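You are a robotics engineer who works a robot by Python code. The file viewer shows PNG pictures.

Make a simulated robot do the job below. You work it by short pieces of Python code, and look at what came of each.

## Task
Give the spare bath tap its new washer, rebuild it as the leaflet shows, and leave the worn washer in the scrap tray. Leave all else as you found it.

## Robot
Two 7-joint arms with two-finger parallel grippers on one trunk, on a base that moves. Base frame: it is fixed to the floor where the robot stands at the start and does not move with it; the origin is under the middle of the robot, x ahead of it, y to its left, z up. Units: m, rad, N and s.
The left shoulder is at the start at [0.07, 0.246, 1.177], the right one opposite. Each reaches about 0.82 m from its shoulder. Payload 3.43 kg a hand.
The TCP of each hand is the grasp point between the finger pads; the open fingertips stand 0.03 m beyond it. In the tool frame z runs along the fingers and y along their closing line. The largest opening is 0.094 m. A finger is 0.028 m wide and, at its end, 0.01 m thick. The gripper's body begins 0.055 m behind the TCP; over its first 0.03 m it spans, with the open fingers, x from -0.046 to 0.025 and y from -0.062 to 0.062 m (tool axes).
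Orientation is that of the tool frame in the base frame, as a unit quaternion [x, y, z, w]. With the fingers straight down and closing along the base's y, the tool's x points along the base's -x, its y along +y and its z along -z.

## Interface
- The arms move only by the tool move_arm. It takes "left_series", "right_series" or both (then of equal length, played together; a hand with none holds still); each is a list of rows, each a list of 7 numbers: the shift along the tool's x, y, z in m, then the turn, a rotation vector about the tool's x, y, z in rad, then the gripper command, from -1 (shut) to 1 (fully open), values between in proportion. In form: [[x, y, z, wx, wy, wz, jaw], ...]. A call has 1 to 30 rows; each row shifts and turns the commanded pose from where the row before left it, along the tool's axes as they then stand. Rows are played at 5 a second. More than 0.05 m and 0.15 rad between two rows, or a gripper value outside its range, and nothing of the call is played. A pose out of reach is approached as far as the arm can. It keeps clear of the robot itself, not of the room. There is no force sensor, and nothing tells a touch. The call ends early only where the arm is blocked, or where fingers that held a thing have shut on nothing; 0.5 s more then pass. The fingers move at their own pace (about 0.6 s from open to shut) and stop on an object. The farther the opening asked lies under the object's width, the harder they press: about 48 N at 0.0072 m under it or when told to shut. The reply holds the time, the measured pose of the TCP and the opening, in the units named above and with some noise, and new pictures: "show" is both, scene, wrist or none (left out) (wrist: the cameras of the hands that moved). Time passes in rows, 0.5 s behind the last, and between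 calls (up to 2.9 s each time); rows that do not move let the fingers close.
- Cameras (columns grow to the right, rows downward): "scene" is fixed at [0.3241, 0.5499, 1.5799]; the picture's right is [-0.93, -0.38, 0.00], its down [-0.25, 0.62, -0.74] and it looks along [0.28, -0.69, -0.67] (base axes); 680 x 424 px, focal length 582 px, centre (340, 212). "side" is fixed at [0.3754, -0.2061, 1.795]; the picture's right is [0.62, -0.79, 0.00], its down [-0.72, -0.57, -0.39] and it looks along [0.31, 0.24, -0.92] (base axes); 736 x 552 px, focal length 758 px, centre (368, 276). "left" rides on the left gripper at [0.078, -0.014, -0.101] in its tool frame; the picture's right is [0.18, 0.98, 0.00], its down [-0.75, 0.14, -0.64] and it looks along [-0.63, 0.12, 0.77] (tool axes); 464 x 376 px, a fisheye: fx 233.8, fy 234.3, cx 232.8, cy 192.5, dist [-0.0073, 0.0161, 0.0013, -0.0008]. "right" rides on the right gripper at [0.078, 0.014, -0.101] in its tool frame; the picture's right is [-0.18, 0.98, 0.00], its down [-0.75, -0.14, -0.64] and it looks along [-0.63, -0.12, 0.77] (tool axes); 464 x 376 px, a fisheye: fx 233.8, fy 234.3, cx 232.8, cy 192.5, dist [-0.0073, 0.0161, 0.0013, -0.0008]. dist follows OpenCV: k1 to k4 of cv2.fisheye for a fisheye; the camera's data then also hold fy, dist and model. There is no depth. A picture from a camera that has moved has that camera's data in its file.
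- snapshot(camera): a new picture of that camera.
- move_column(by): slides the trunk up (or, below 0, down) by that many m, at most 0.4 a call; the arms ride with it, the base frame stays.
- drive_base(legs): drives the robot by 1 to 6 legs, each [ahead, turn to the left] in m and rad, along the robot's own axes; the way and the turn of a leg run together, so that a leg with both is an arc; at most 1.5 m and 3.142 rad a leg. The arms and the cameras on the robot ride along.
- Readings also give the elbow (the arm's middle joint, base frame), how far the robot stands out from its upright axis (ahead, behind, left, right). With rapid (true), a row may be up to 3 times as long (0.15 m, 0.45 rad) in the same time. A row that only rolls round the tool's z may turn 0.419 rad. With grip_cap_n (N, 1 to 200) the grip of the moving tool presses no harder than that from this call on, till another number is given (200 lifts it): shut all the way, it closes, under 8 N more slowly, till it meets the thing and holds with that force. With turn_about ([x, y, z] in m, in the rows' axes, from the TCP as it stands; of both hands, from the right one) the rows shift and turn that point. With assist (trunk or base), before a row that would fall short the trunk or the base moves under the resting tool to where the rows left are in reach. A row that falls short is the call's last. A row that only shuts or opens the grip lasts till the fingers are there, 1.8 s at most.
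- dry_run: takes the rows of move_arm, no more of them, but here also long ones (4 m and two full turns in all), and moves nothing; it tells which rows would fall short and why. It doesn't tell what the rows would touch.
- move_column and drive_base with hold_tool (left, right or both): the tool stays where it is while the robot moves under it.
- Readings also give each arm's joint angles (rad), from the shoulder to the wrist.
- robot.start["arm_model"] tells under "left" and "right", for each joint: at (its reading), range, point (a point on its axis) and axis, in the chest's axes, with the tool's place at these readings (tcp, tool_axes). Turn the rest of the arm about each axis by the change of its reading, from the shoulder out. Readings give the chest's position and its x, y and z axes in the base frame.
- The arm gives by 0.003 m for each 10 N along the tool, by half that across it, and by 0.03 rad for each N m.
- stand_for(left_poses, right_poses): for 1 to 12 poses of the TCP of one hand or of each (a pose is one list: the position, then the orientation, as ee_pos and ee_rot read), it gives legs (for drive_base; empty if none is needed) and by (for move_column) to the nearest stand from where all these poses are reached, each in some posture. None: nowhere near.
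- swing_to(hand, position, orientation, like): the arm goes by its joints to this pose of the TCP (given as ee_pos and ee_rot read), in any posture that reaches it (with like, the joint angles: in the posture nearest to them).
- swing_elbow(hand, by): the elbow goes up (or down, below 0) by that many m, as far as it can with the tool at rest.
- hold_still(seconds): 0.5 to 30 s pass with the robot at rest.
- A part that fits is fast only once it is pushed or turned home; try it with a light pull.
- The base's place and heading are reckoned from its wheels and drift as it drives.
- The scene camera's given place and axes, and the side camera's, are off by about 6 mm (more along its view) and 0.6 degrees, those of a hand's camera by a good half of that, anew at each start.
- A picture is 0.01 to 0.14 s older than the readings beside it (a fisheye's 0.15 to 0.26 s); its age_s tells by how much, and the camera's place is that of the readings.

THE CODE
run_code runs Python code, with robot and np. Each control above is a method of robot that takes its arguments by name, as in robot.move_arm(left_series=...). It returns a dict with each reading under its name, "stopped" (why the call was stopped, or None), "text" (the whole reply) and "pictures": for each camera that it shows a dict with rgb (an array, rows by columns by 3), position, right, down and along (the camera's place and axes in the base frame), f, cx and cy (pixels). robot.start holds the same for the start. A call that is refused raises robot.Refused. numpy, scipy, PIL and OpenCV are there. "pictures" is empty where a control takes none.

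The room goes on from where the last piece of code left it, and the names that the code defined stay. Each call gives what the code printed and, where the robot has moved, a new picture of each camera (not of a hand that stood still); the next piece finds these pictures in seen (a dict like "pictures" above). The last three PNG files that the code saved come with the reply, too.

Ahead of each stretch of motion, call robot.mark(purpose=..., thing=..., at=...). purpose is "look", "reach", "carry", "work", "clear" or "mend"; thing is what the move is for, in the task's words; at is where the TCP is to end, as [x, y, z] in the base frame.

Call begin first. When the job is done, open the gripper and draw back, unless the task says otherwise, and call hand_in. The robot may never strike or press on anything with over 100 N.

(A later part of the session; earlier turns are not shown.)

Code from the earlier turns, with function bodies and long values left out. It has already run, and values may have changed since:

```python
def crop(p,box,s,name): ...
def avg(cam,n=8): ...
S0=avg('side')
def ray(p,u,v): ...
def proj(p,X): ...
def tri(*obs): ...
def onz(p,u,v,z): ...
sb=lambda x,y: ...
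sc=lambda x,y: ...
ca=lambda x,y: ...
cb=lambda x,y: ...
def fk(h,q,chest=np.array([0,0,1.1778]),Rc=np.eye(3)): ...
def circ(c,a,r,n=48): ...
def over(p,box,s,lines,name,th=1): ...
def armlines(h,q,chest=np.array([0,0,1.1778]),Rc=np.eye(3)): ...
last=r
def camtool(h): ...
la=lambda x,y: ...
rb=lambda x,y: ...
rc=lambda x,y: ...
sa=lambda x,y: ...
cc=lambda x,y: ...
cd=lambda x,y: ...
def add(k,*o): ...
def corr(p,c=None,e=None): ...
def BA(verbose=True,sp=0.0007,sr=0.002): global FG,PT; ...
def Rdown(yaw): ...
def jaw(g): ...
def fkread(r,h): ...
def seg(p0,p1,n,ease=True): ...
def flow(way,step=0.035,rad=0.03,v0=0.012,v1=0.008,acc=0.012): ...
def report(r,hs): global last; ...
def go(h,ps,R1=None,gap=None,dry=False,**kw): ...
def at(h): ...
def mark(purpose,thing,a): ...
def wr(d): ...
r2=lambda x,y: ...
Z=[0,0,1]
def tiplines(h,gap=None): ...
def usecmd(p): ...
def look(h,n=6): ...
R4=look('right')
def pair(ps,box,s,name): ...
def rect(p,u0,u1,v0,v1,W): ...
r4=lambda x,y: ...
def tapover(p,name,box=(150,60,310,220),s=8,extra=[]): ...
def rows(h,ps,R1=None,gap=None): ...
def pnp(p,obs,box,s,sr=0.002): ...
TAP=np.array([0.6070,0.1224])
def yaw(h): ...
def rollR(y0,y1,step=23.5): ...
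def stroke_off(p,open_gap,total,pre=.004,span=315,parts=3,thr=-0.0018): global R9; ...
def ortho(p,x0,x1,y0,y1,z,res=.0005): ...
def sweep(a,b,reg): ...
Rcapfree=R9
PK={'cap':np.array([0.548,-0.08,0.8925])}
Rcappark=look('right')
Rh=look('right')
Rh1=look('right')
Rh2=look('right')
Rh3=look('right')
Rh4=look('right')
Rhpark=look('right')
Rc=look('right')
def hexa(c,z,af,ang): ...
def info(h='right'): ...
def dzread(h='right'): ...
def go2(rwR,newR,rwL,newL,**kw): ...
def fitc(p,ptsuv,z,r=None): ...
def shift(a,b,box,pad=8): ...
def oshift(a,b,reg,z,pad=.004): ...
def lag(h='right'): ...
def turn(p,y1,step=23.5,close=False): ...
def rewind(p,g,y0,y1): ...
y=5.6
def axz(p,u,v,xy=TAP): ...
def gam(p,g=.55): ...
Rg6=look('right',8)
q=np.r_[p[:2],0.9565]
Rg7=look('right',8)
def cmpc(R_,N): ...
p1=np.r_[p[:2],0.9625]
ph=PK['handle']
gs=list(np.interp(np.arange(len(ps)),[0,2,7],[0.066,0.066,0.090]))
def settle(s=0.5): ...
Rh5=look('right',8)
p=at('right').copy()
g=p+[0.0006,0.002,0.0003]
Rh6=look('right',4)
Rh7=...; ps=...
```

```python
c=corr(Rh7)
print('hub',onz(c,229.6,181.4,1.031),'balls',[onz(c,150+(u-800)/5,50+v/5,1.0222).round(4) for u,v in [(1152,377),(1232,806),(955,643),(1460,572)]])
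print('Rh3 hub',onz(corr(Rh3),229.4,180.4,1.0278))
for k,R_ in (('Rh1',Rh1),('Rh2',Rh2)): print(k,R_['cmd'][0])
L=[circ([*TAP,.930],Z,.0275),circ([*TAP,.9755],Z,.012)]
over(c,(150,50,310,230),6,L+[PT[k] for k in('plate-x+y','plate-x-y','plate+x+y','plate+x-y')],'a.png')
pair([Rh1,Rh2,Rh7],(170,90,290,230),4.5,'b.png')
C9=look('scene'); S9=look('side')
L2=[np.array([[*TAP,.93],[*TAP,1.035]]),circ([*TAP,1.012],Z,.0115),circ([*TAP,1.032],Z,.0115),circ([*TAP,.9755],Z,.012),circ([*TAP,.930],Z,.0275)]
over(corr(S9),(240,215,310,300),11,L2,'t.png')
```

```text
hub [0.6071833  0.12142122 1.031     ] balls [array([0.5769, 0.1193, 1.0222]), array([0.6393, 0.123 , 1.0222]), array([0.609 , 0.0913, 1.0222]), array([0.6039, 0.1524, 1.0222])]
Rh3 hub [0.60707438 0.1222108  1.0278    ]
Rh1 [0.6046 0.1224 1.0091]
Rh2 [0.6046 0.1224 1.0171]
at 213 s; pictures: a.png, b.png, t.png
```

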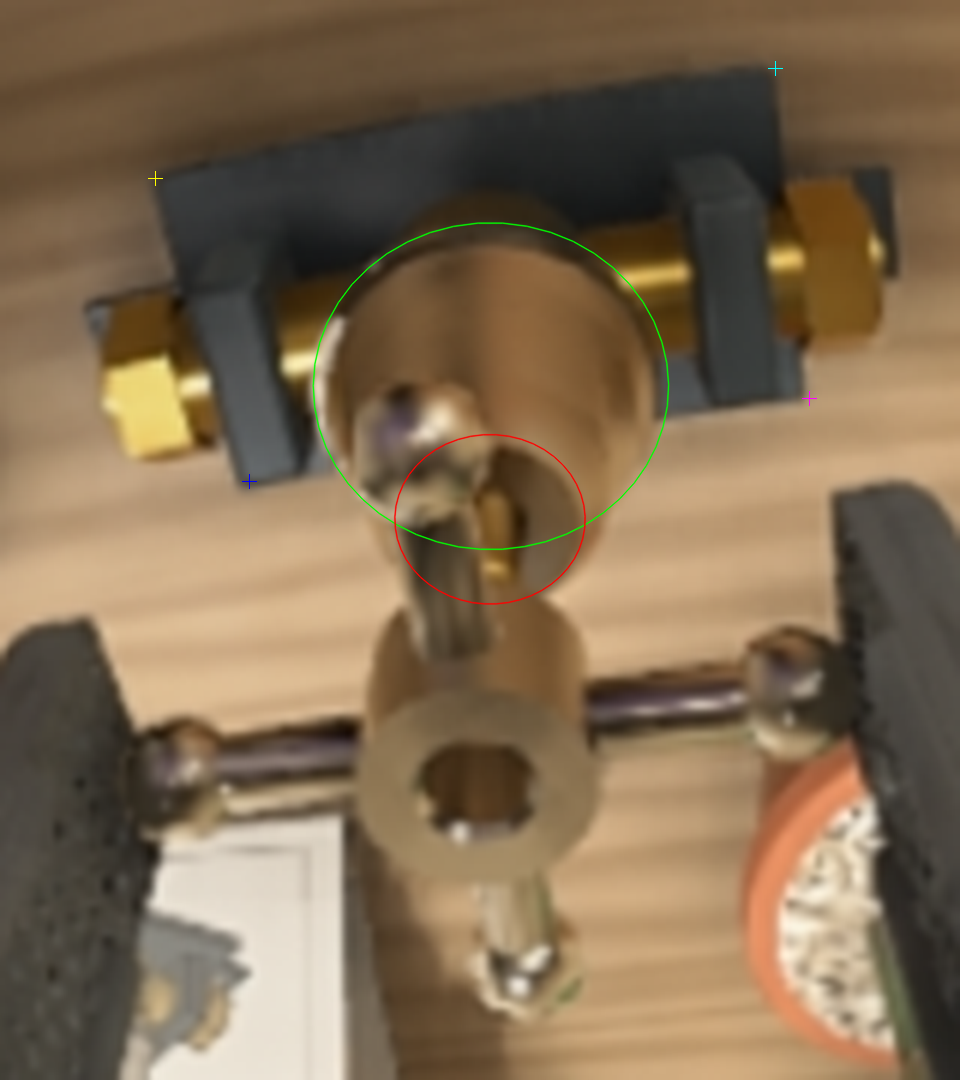

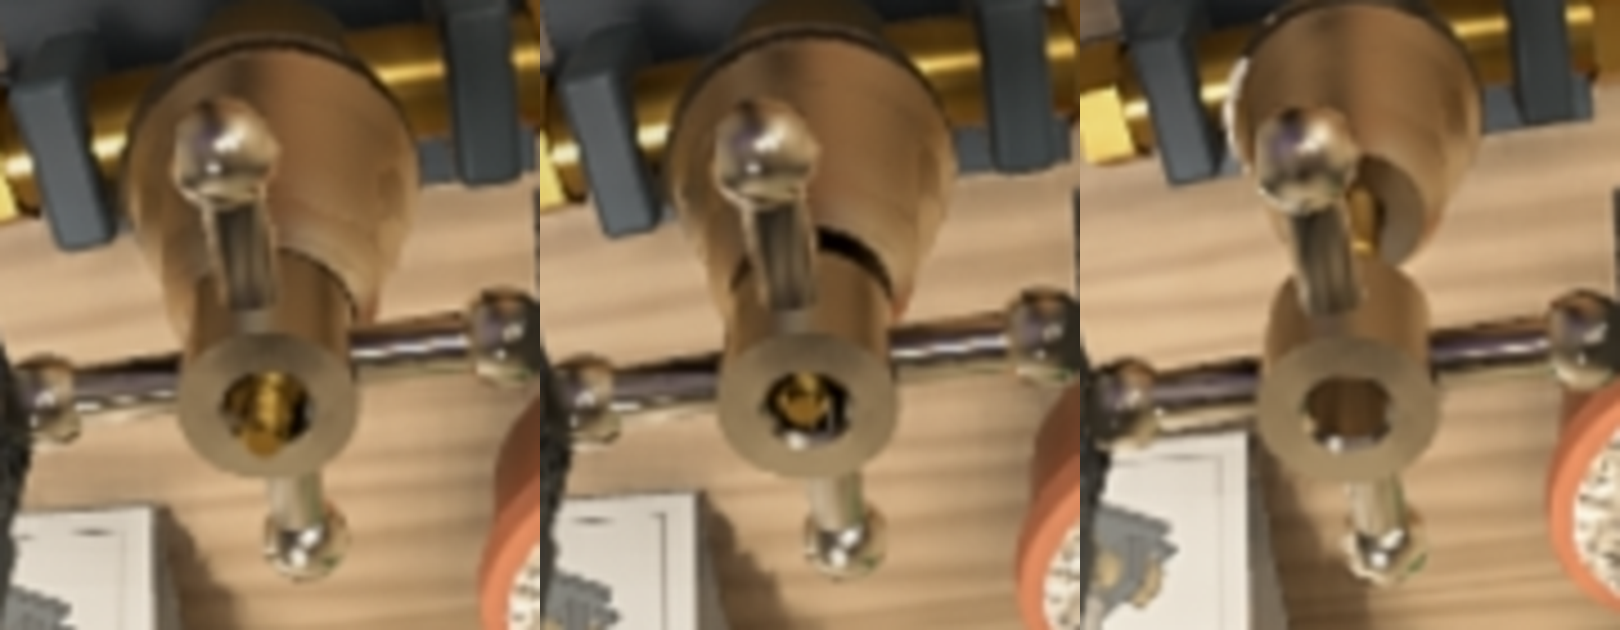

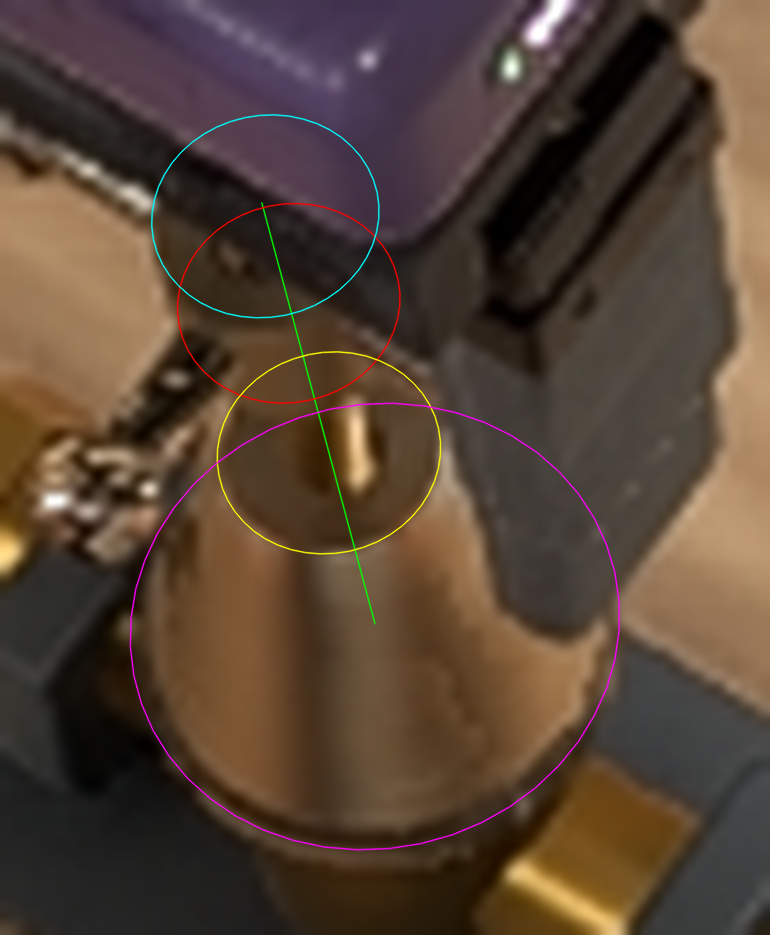

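```python
p=at('right').copy(); q=np.array([0.6042,0.1217,1.022])
r=go('right',seg(p,q,4),Rdown(y),0)
d=dzread('right'); print(d); Rh8=look('right',4); s_,v_=shift(Rh7,Rh8,(212,164,248,198)); print(s_,v_)
if d[2]<0.0012 and abs(s_).max()<2.5:
    q2=np.r_[q[:2],1.0075]
    r=go('right',seg(q,q2,4),Rdown(y),0); print(dzread('right'))
settle()
Rh9=look('right',8)
pair([gam(Rh1),gam(Rh8),gam(Rh9)],(170,90,290,230),4.5,'b.png')
```

```text
right t 214.0 cmd [0.6042 0.1217 1.022 ] read-cmd [ 1.2  1.5 -2.4] fk-cmd [ 0.6  0.1 -1.7] rot [0. 0. 0.] gap 0.0736 stopped None
cam-cmd [ 1.3  0.1 -1.5]
[ 0.00102761  0.00056132 -0.00186115]
cam-cmd [ 1.3  0.1 -1.5]
[0. 0.] 0.79
right t 215.1 cmd [0.6042 0.1217 1.0075] read-cmd [ 0.6  0.6 -1. ] fk-cmd [ 0.6  0.4 -0.7] rot [-2. -0.  2.] gap 0.0736 stopped None
cam-cmd [ 2.1 -0.7 -0.1]
[ 0.0010829   0.00010763 -0.00060391]
right t 215.6 cmd [0.6042 0.1217 1.0075] read-cmd [ 0.6  0.6 -1. ] fk-cmd [ 1.3  0.7 -0.6] rot [-4. -2.  2.] gap 0.0736 stopped None
cam-cmd [ 2.1 -0.7 -0.2]
at 216 s; pictures: scene, right, side, b.png
```

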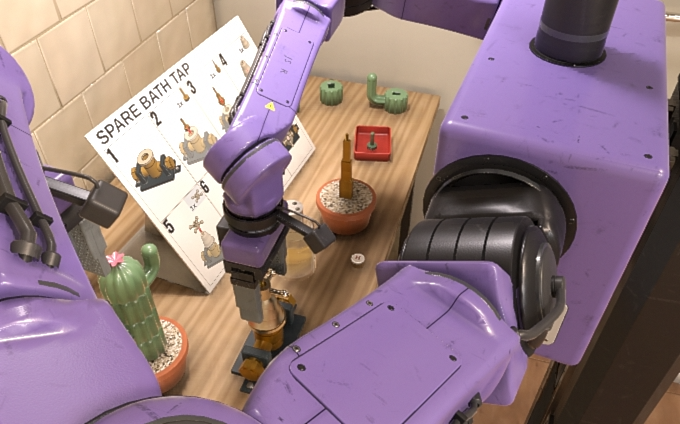

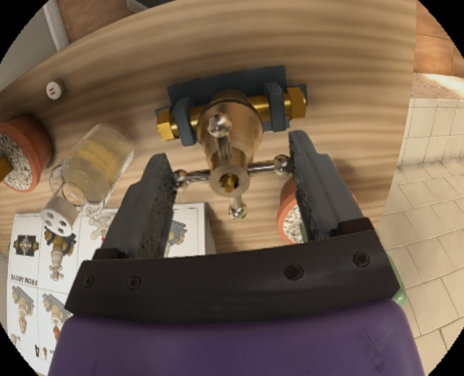

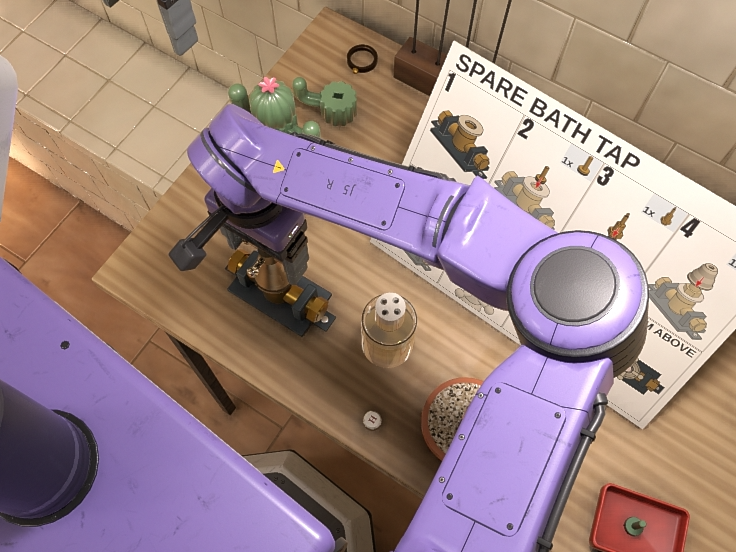

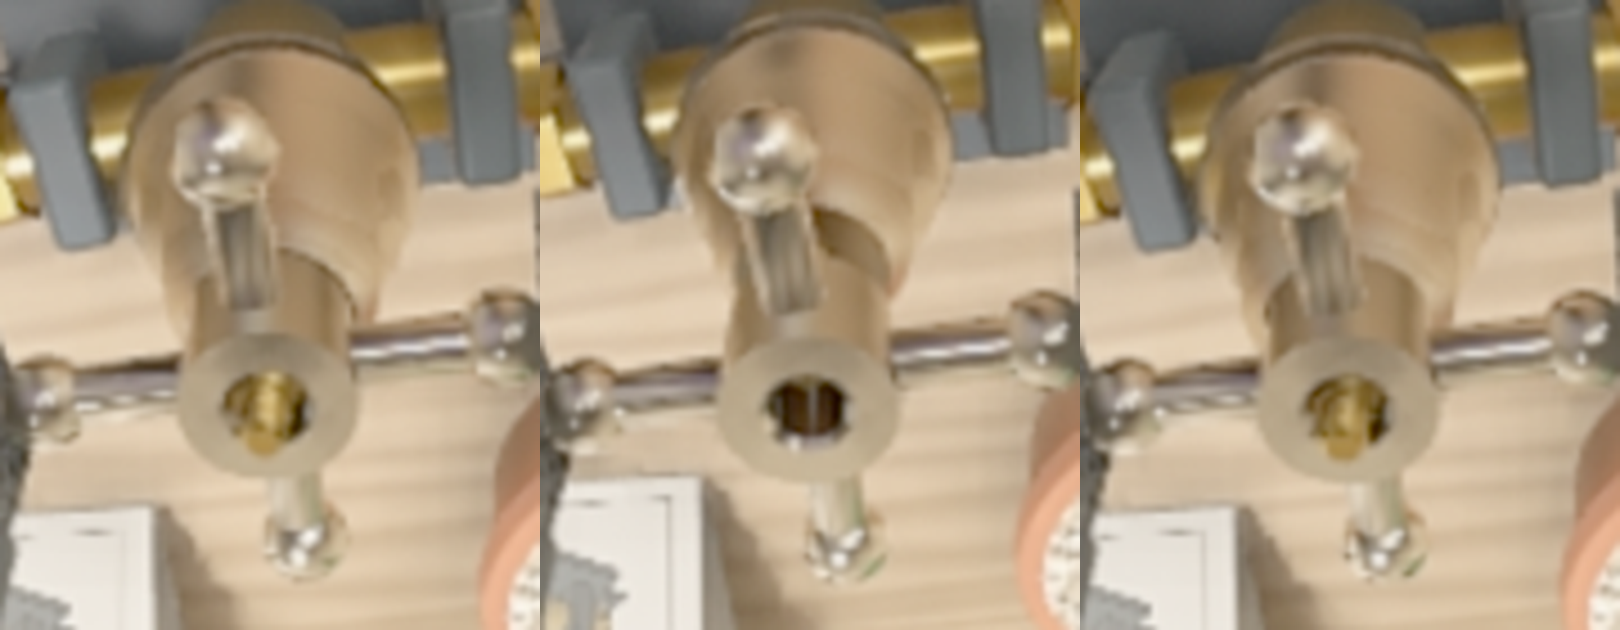

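```python
p=at('right').copy(); q=np.r_[p[:2],1.0030]
mark('work','cross handle of the spare bath tap',q)
r=go('right',seg(p,q,3),Rdown(y),0); settle(); print(dzread('right'))
Rh10=look('right',8)
def cmph(a,b): print('hub',shift(a,b,(208,160,252,172)),'ball',shift(a,b,(206,110,234,140)),'stud',shift(a,b,(222,182,238,196)),'plate',shift(a,b,(155,62,305,105)))
cmph(Rh9,Rh10); cmph(Rh1,Rh10)
pair([gam(Rh1),gam(Rh9),gam(Rh10)],(170,90,290,230),4.5,'b.png')
crop(S0,(360,140,736,440),4,'a.png')
```

```text
right t 216.4 cmd [0.6042 0.1217 1.003 ] read-cmd [0.6 0.7 3.4] fk-cmd [1.1 1.1 4.6] rot [-2. -0.  0.] gap 0.0736 stopped None
right t 216.9 cmd [0.6042 0.1217 1.003 ] read-cmd [0.6 0.7 3.4] fk-cmd [1.3 0.5 3.8] rot [-2. -0.  0.] gap 0.0736 stopped None
cam-cmd [ 1.9 -0.5  4.1]
[0.00127702 0.00022462 0.00378235]
cam-cmd [ 1.9 -0.5  4.1]
hub (array([0., 0.]), 1.0) ball (array([0., 0.]), 0.97) stud (array([0., 0.]), 0.99) plate (array([ 0. , -0.2]), 0.98)
hub (array([0., 1.]), 0.87) ball (array([-0.2,  1. ]), 0.88) stud (array([0.2, 0.8]), 0.94) plate (array([0.2, 0.4]), 0.88)
at 217 s; pictures: scene, side, b.png, a.png
```

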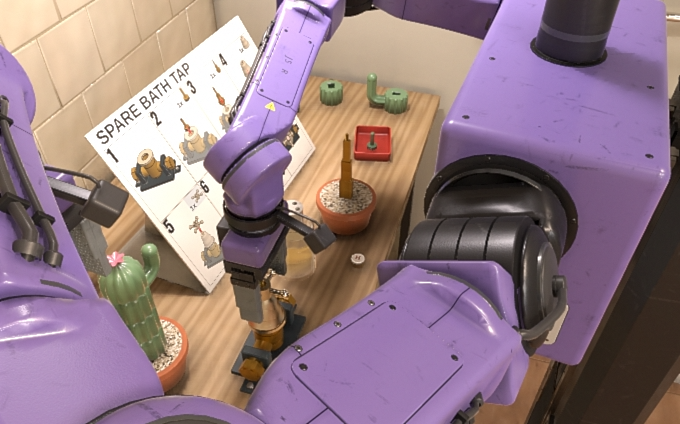

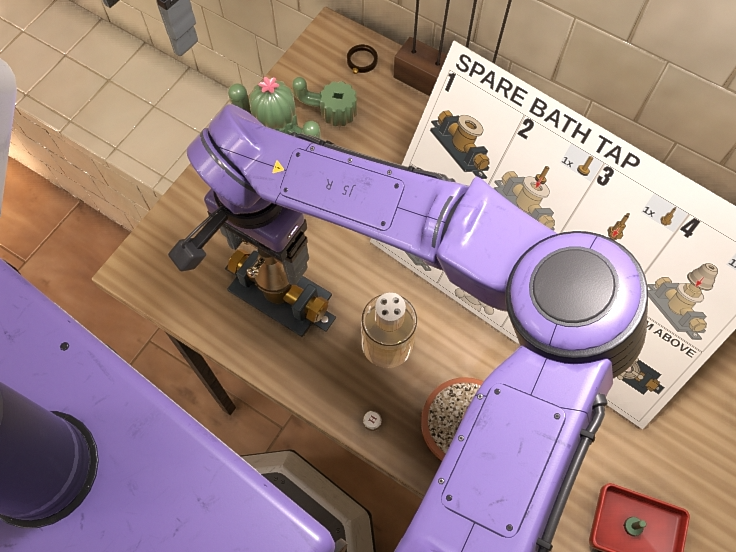

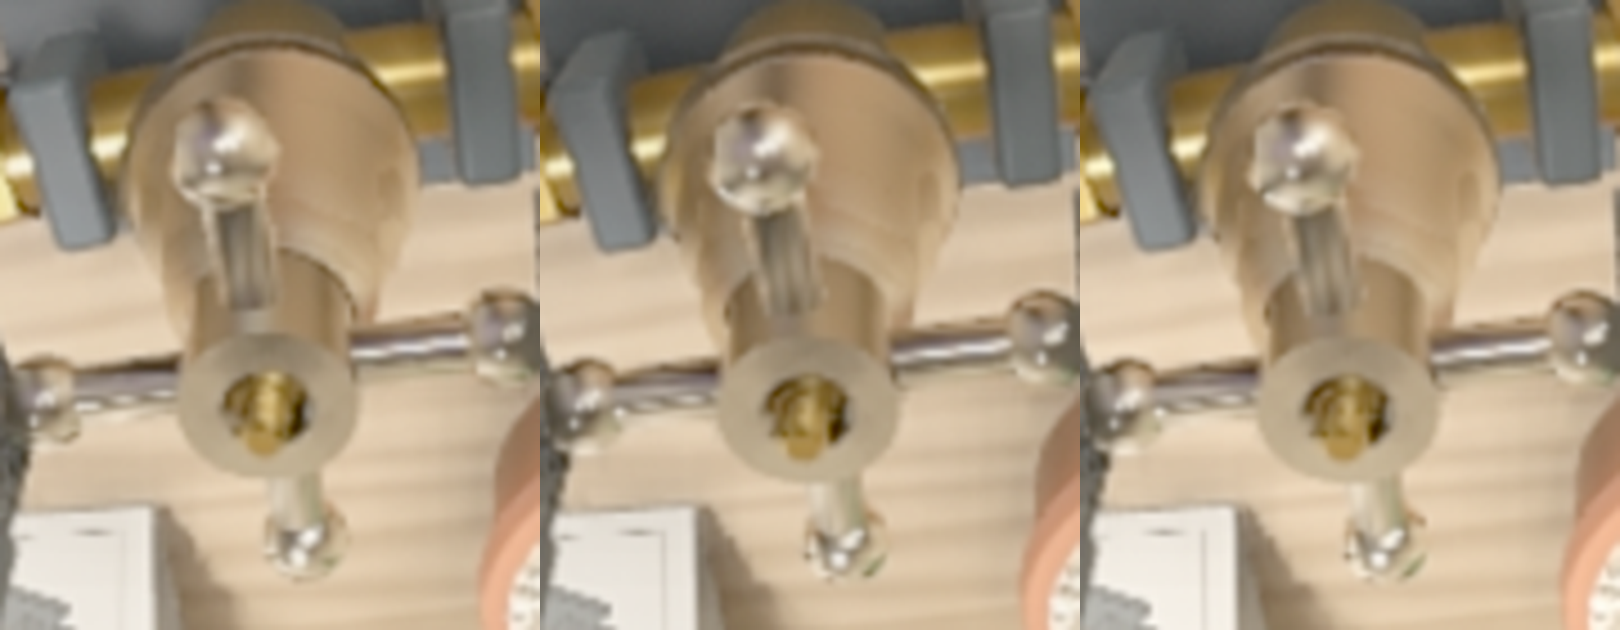

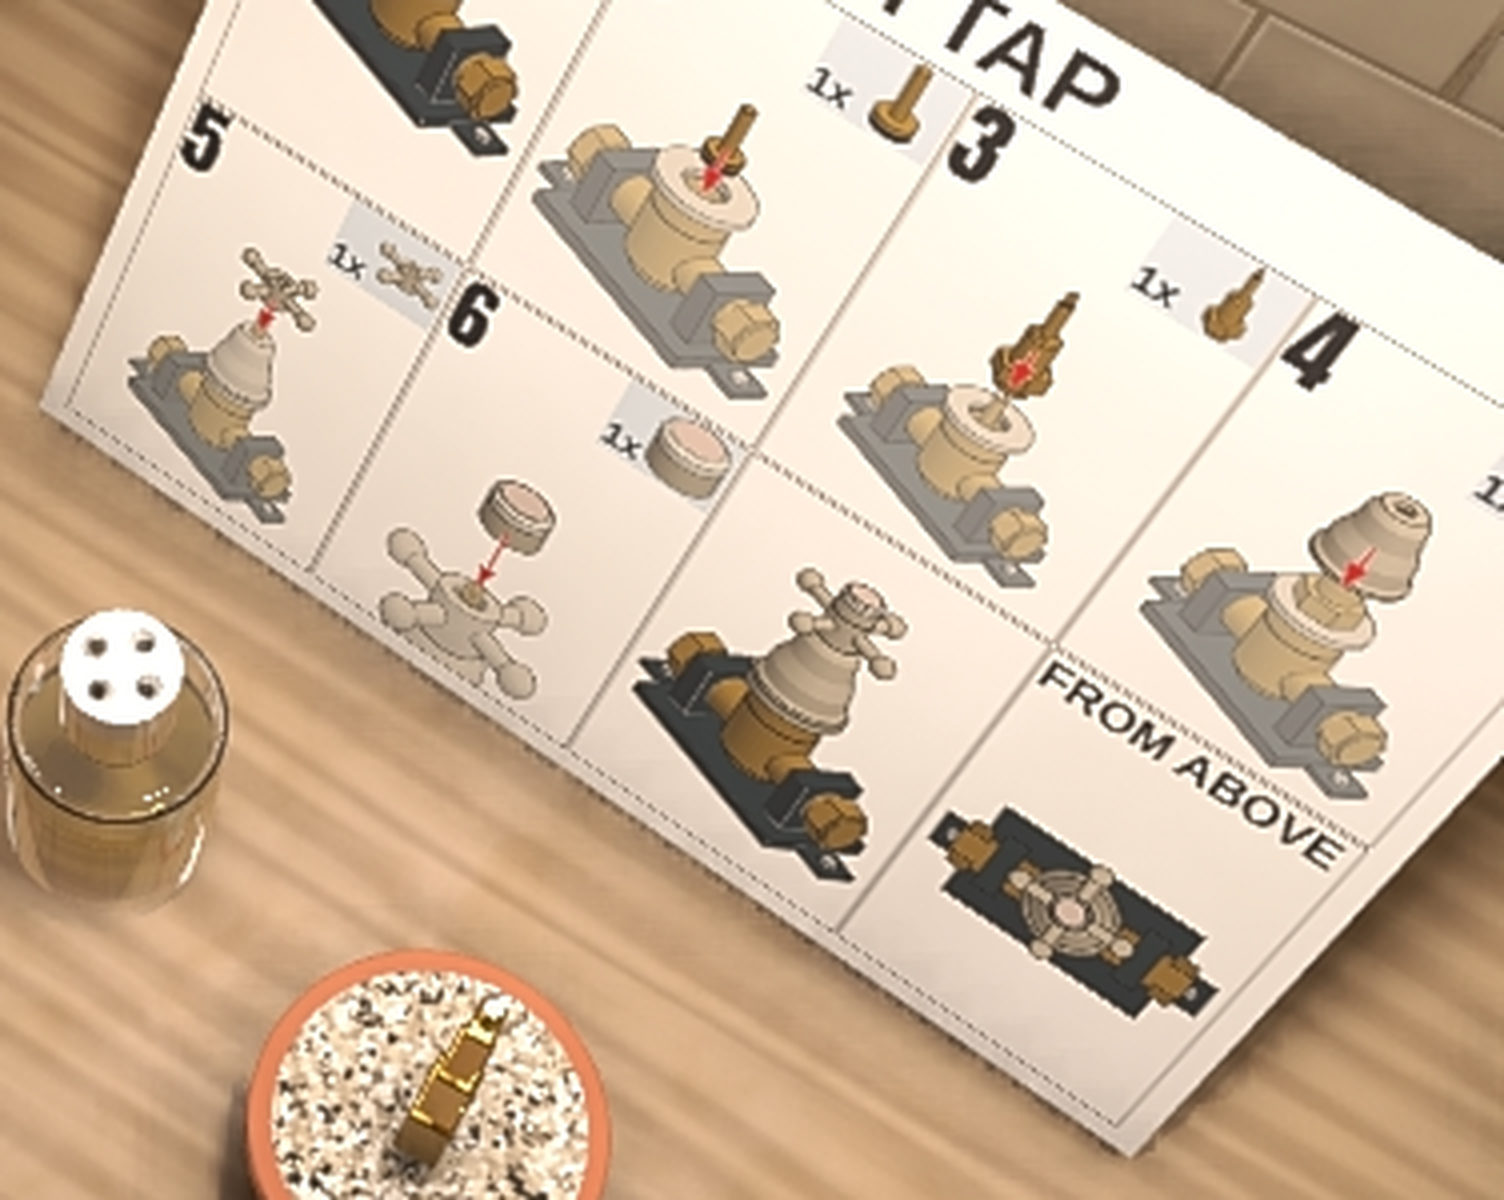

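```python
p=at('right').copy(); q=np.r_[p[:2],1.0096]
mark('work','cross handle of the spare bath tap',q)
r=go('right',seg(p,q,3),Rdown(y),0); settle(); print(dzread('right'))
Rh11=look('right',8); cmph(Rh10,Rh11)
pair([gam(Rh10),gam(Rh11)],(195,110,265,205),9,'b.png')
```

```text
right t 218.1 cmd [0.6042 0.1217 1.0096] read-cmd [ 1.7 -1.2 -0.4] fk-cmd [ 0.2  1.  -0.5] rot [-2. -0.  0.] gap 0.0736 stopped None
right t 218.6 cmd [0.6042 0.1217 1.0096] read-cmd [ 1.7 -1.2 -0.3] fk-cmd [ 0.4  1.  -0.2] rot [-2. -0.  0.] gap 0.0736 stopped None
cam-cmd [ 1.4  0.9 -1.2]
[ 0.00116627  0.00022652 -0.00057721]
cam-cmd [ 1.4  0.9 -1.2]
hub (array([0., 0.]), 0.87) ball (array([0., 0.]), 0.99) stud (array([0., 0.]), 0.88) plate (array([-0.4, -0.6]), 0.92)
at 219 s; pictures: scene, side, b.png
```

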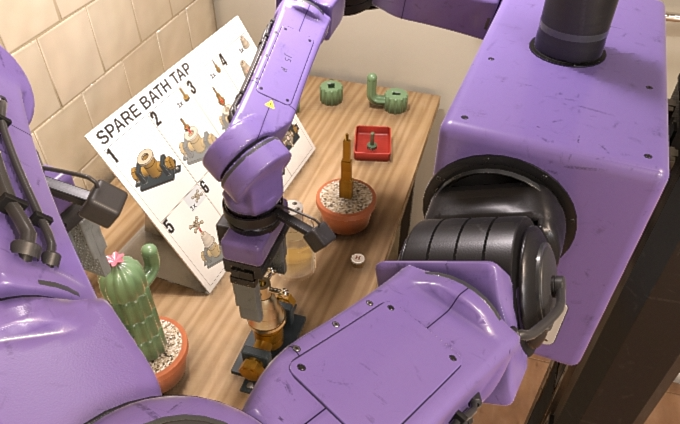

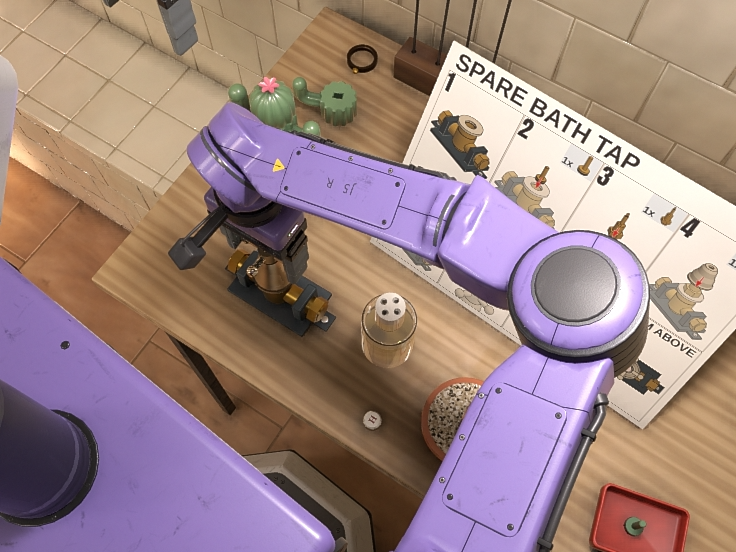

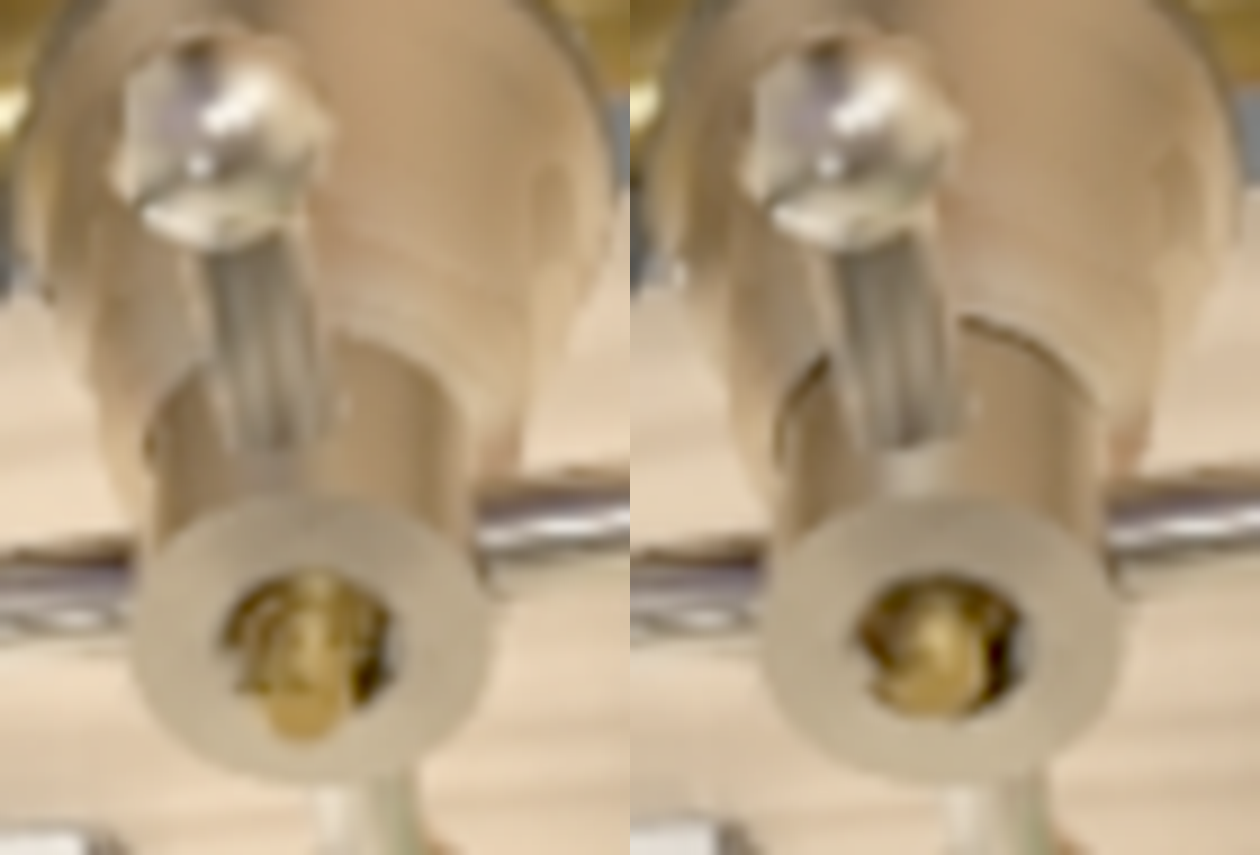

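```python
p=at('right').copy(); up=np.r_[p[:2],1.036]; q=np.r_[p[:2],1.022]
mark('work','cross handle of the spare bath tap',[p[0],p[1],1.007])
r=go('right',seg(p,up,4)+seg(up,q,4),Rdown(y),0,grip_cap_n=38)
d=dzread('right'); print(d); Rh8=look('right',4); s_,v_=shift(Rh7,Rh8,(212,164,248,198)); print(s_,v_)
if d[2]<0.0012 and abs(s_).max()<2.5:
    q2=np.r_[q[:2],1.0075]; q3=np.r_[q[:2],0.9985]
    r=go('right',seg(q,q2,3,False)+seg(q2,q3,4),Rdown(y),0)
settle(); print(dzread('right'))
Rh12=look('right',10); cmph(Rh10,Rh12)
pair([gam(Rh10),gam(Rh12)],(195,110,265,205),9,'b.png')
```

```text
right t 220.6 cmd [0.6042 0.1217 1.022 ] read-cmd [ 2.6  0.3 -1. ] fk-cmd [ 1.3  0.3 -1.6] rot [-4. -0.  0.] gap 0.0737 stopped None
cam-cmd [ 1.4  0.7 -0.8]
[ 0.00177555  0.00042643 -0.00113068]
cam-cmd [ 1.4  0.7 -0.8]
[0. 0.] 0.8
right t 222.1 cmd [0.6042 0.1217 0.9985] read-cmd [ 1.9 -0.6  8.9] fk-cmd [ 2.3 -0.2  9.4] rot [ 0. -6. -2.] gap 0.0738 stopped None
right t 222.6 cmd [0.6042 0.1217 0.9985] read-cmd [1.3 0.  7.2] fk-cmd [ 1.7 -0.2  7.9] rot [ 2. -6. -2.] gap 0.0738 stopped None
cam-cmd [-0.3  0.4  6. ]
[0.00088598 0.00005228 0.00703639]
cam-cmd [-0.3  0.4  6. ]
hub (array([0.2, 1. ]), 0.91) ball (array([0. , 0.8]), 0.88) stud (array([0.8, 1.4]), 0.91) plate (array([ 0.2, -0.4]), 0.95)
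at 223 s; pictures: scene, right, side, b.png
```

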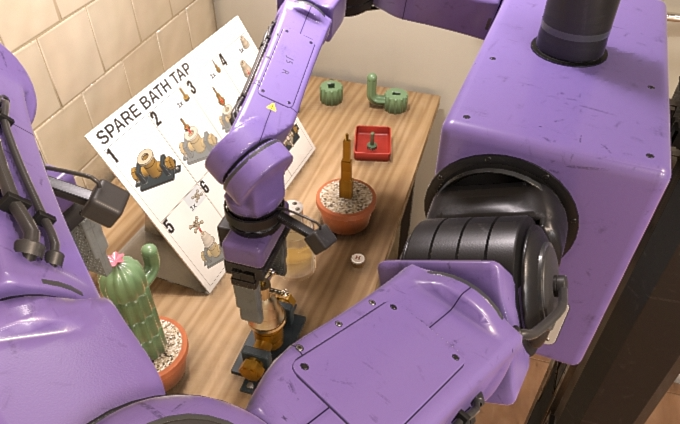

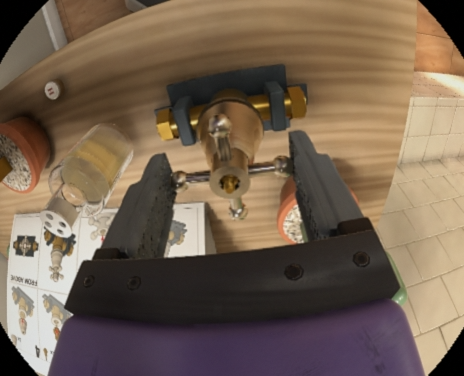

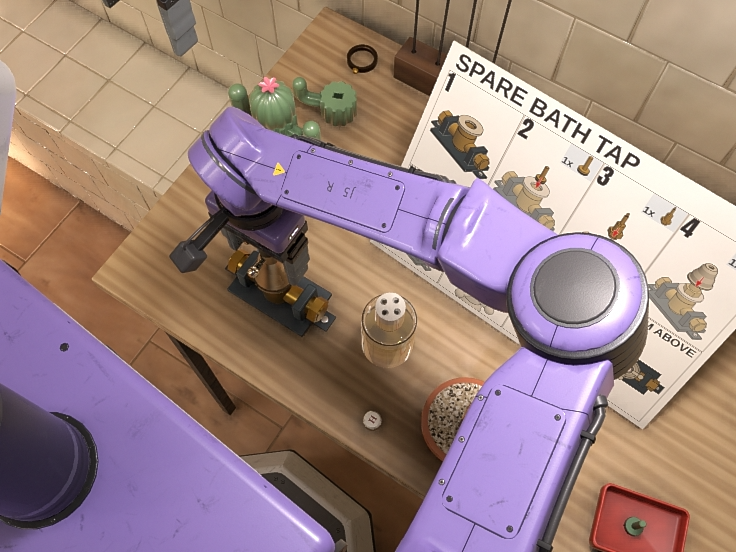

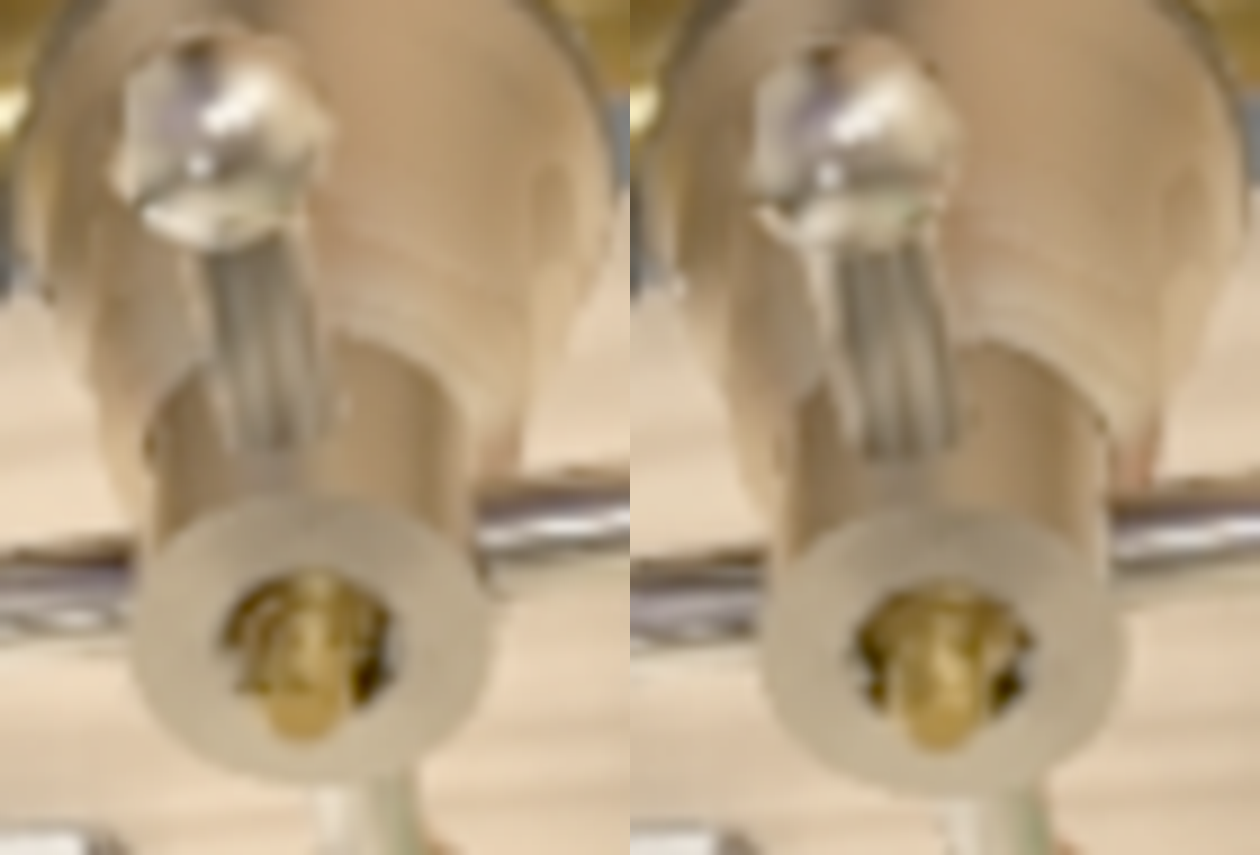

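```python
p=at('right').copy(); q=np.r_[p[:2],1.0078]
mark('work','cross handle of the spare bath tap',q)
r=go('right',seg(p,q,4),Rdown(y),0); settle(); print(dzread('right'))
Rh13=look('right',10); cmph(Rh12,Rh13)
pair([gam(Rh1),gam(Rh12),gam(Rh13)],(200,135,260,205),9,'b.png')
```

```text
right t 223.9 cmd [0.6042 0.1217 1.0078] read-cmd [ 1.8 -0.6 -1.7] fk-cmd [ 1.1 -0.3  0.2] rot [-2. -2.  2.] gap 0.0736 stopped None
right t 224.4 cmd [0.6042 0.1217 1.0078] read-cmd [ 1.9 -0.5 -1.6] fk-cmd [ 1.2 -0.3  0.3] rot [-2. -2.  2.] gap 0.0736 stopped None
cam-cmd [ 2.1 -0.3 -1.6]
[ 0.00173072 -0.00035894 -0.00097608]
cam-cmd [ 2.1 -0.3 -1.6]
hub (array([0.2, 0.6]), 0.96) ball (array([0. , 0.4]), 0.9) stud (array([0. , 0.2]), 0.77) plate (array([0.2, 0.4]), 0.95)
at 224 s; pictures: scene, side, b.png
```

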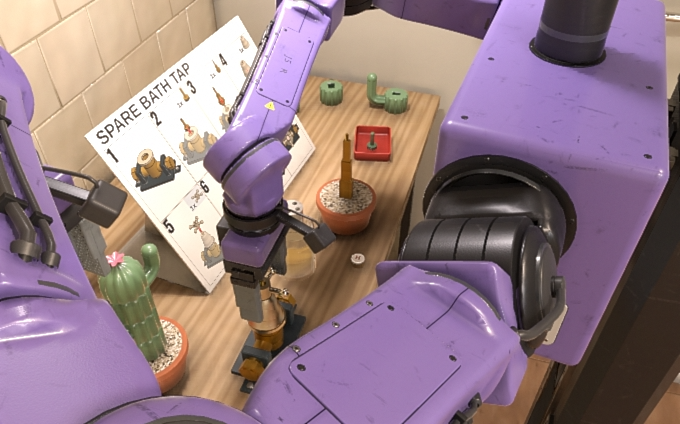

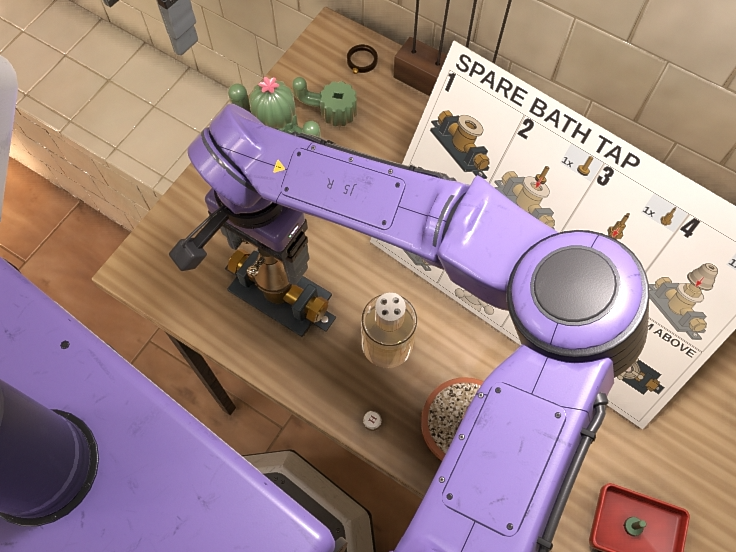

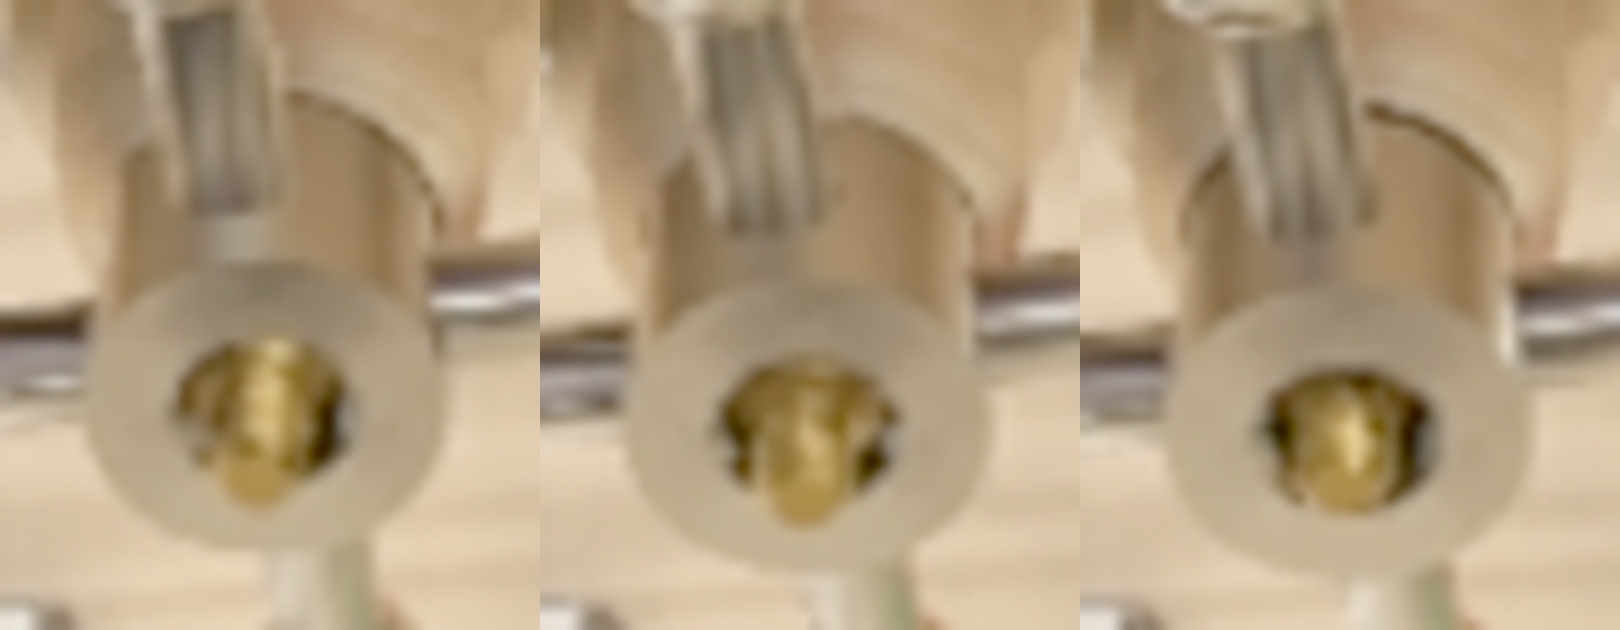

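```python
pair([gam(Rh),gam(Rh1),gam(Rh2)],(195,95,265,205),7.8,'b.png'); cmph(Rh,Rh1)
print('cover',shift(Rh,Rh1,(235,98,266,135)),shift(Rh,Rh1,(196,98,222,112)))
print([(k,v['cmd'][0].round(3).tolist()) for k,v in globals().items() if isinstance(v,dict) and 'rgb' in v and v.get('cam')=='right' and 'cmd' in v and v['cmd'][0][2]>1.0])
```

```text
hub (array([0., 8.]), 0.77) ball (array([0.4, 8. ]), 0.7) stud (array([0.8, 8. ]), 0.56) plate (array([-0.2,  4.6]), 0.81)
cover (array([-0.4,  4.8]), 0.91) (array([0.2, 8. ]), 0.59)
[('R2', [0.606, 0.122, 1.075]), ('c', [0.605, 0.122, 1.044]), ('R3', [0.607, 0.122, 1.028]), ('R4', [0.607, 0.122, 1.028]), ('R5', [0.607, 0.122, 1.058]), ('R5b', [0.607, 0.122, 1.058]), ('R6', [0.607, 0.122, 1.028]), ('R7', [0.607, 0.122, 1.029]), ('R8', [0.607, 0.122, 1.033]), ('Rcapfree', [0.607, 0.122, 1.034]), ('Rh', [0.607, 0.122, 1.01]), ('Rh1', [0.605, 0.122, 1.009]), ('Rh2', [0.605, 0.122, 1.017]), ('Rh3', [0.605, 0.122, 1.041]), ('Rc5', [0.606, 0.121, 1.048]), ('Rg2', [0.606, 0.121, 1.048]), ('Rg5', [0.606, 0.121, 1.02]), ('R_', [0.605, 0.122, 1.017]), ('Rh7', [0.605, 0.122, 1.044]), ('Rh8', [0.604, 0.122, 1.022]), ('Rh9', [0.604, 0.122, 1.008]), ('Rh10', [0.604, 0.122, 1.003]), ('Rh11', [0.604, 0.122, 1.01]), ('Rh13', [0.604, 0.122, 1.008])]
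at 224 s; pictures: b.png
```

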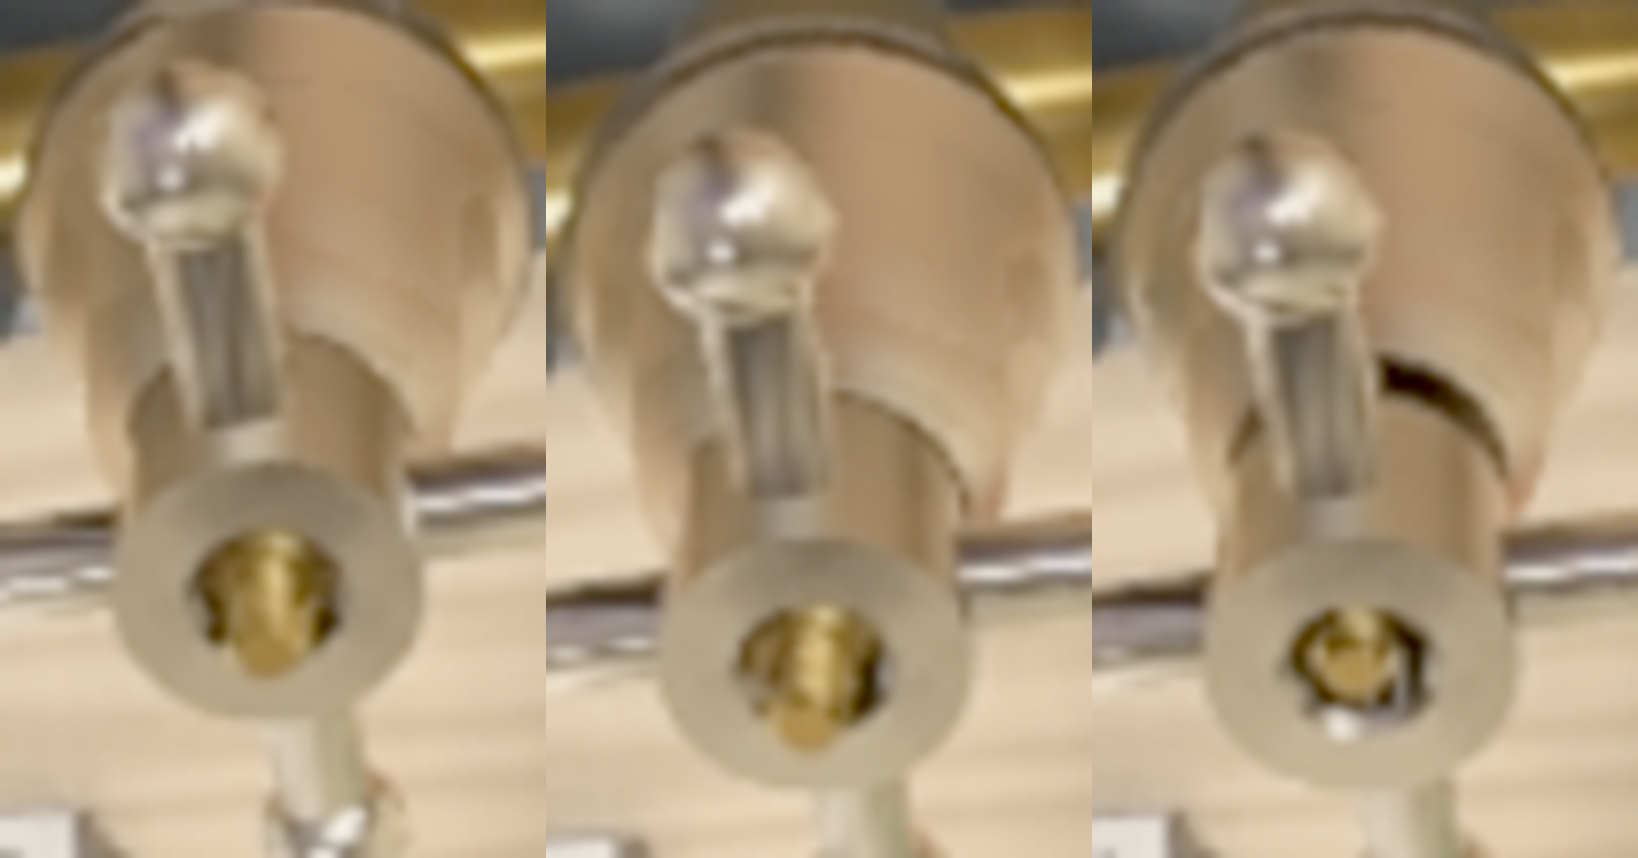

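```python
p=at('right').copy(); p1=np.r_[p[:2],1.0050]; pk=PK['cap']
mark('clear','cross handle of the spare bath tap',p1)
r=go('right',[p1,p1,p1],Rdown(y),[0,0,0.088],grip_cap_n=30)
settle(); Rh14=look('right',10)
pair([gam(Rh),gam(Rh14)],(165,85,300,230),5,'b.png')
pair([R4,Rcappark,Rcapfree],(190,120,270,210),6.5,'a.png')
```

```text
right t 225.1 cmd [0.6042 0.1217 1.005 ] read-cmd [ 0.3 -0.4 -0.8] fk-cmd [ 1.2  0.1 -0.3] rot [-2.  2.  0.] gap 0.088 stopped None
right t 225.6 cmd [0.6042 0.1217 1.005 ] read-cmd [ 0.1 -0.4 -0.9] fk-cmd [ 1.1  0.  -0.2] rot [-2.  2.  2.] gap 0.088 stopped None
cam-cmd [ 2.4  0.4 -1.7]
at 226 s; pictures: scene, right, side, b.png, a.png
```

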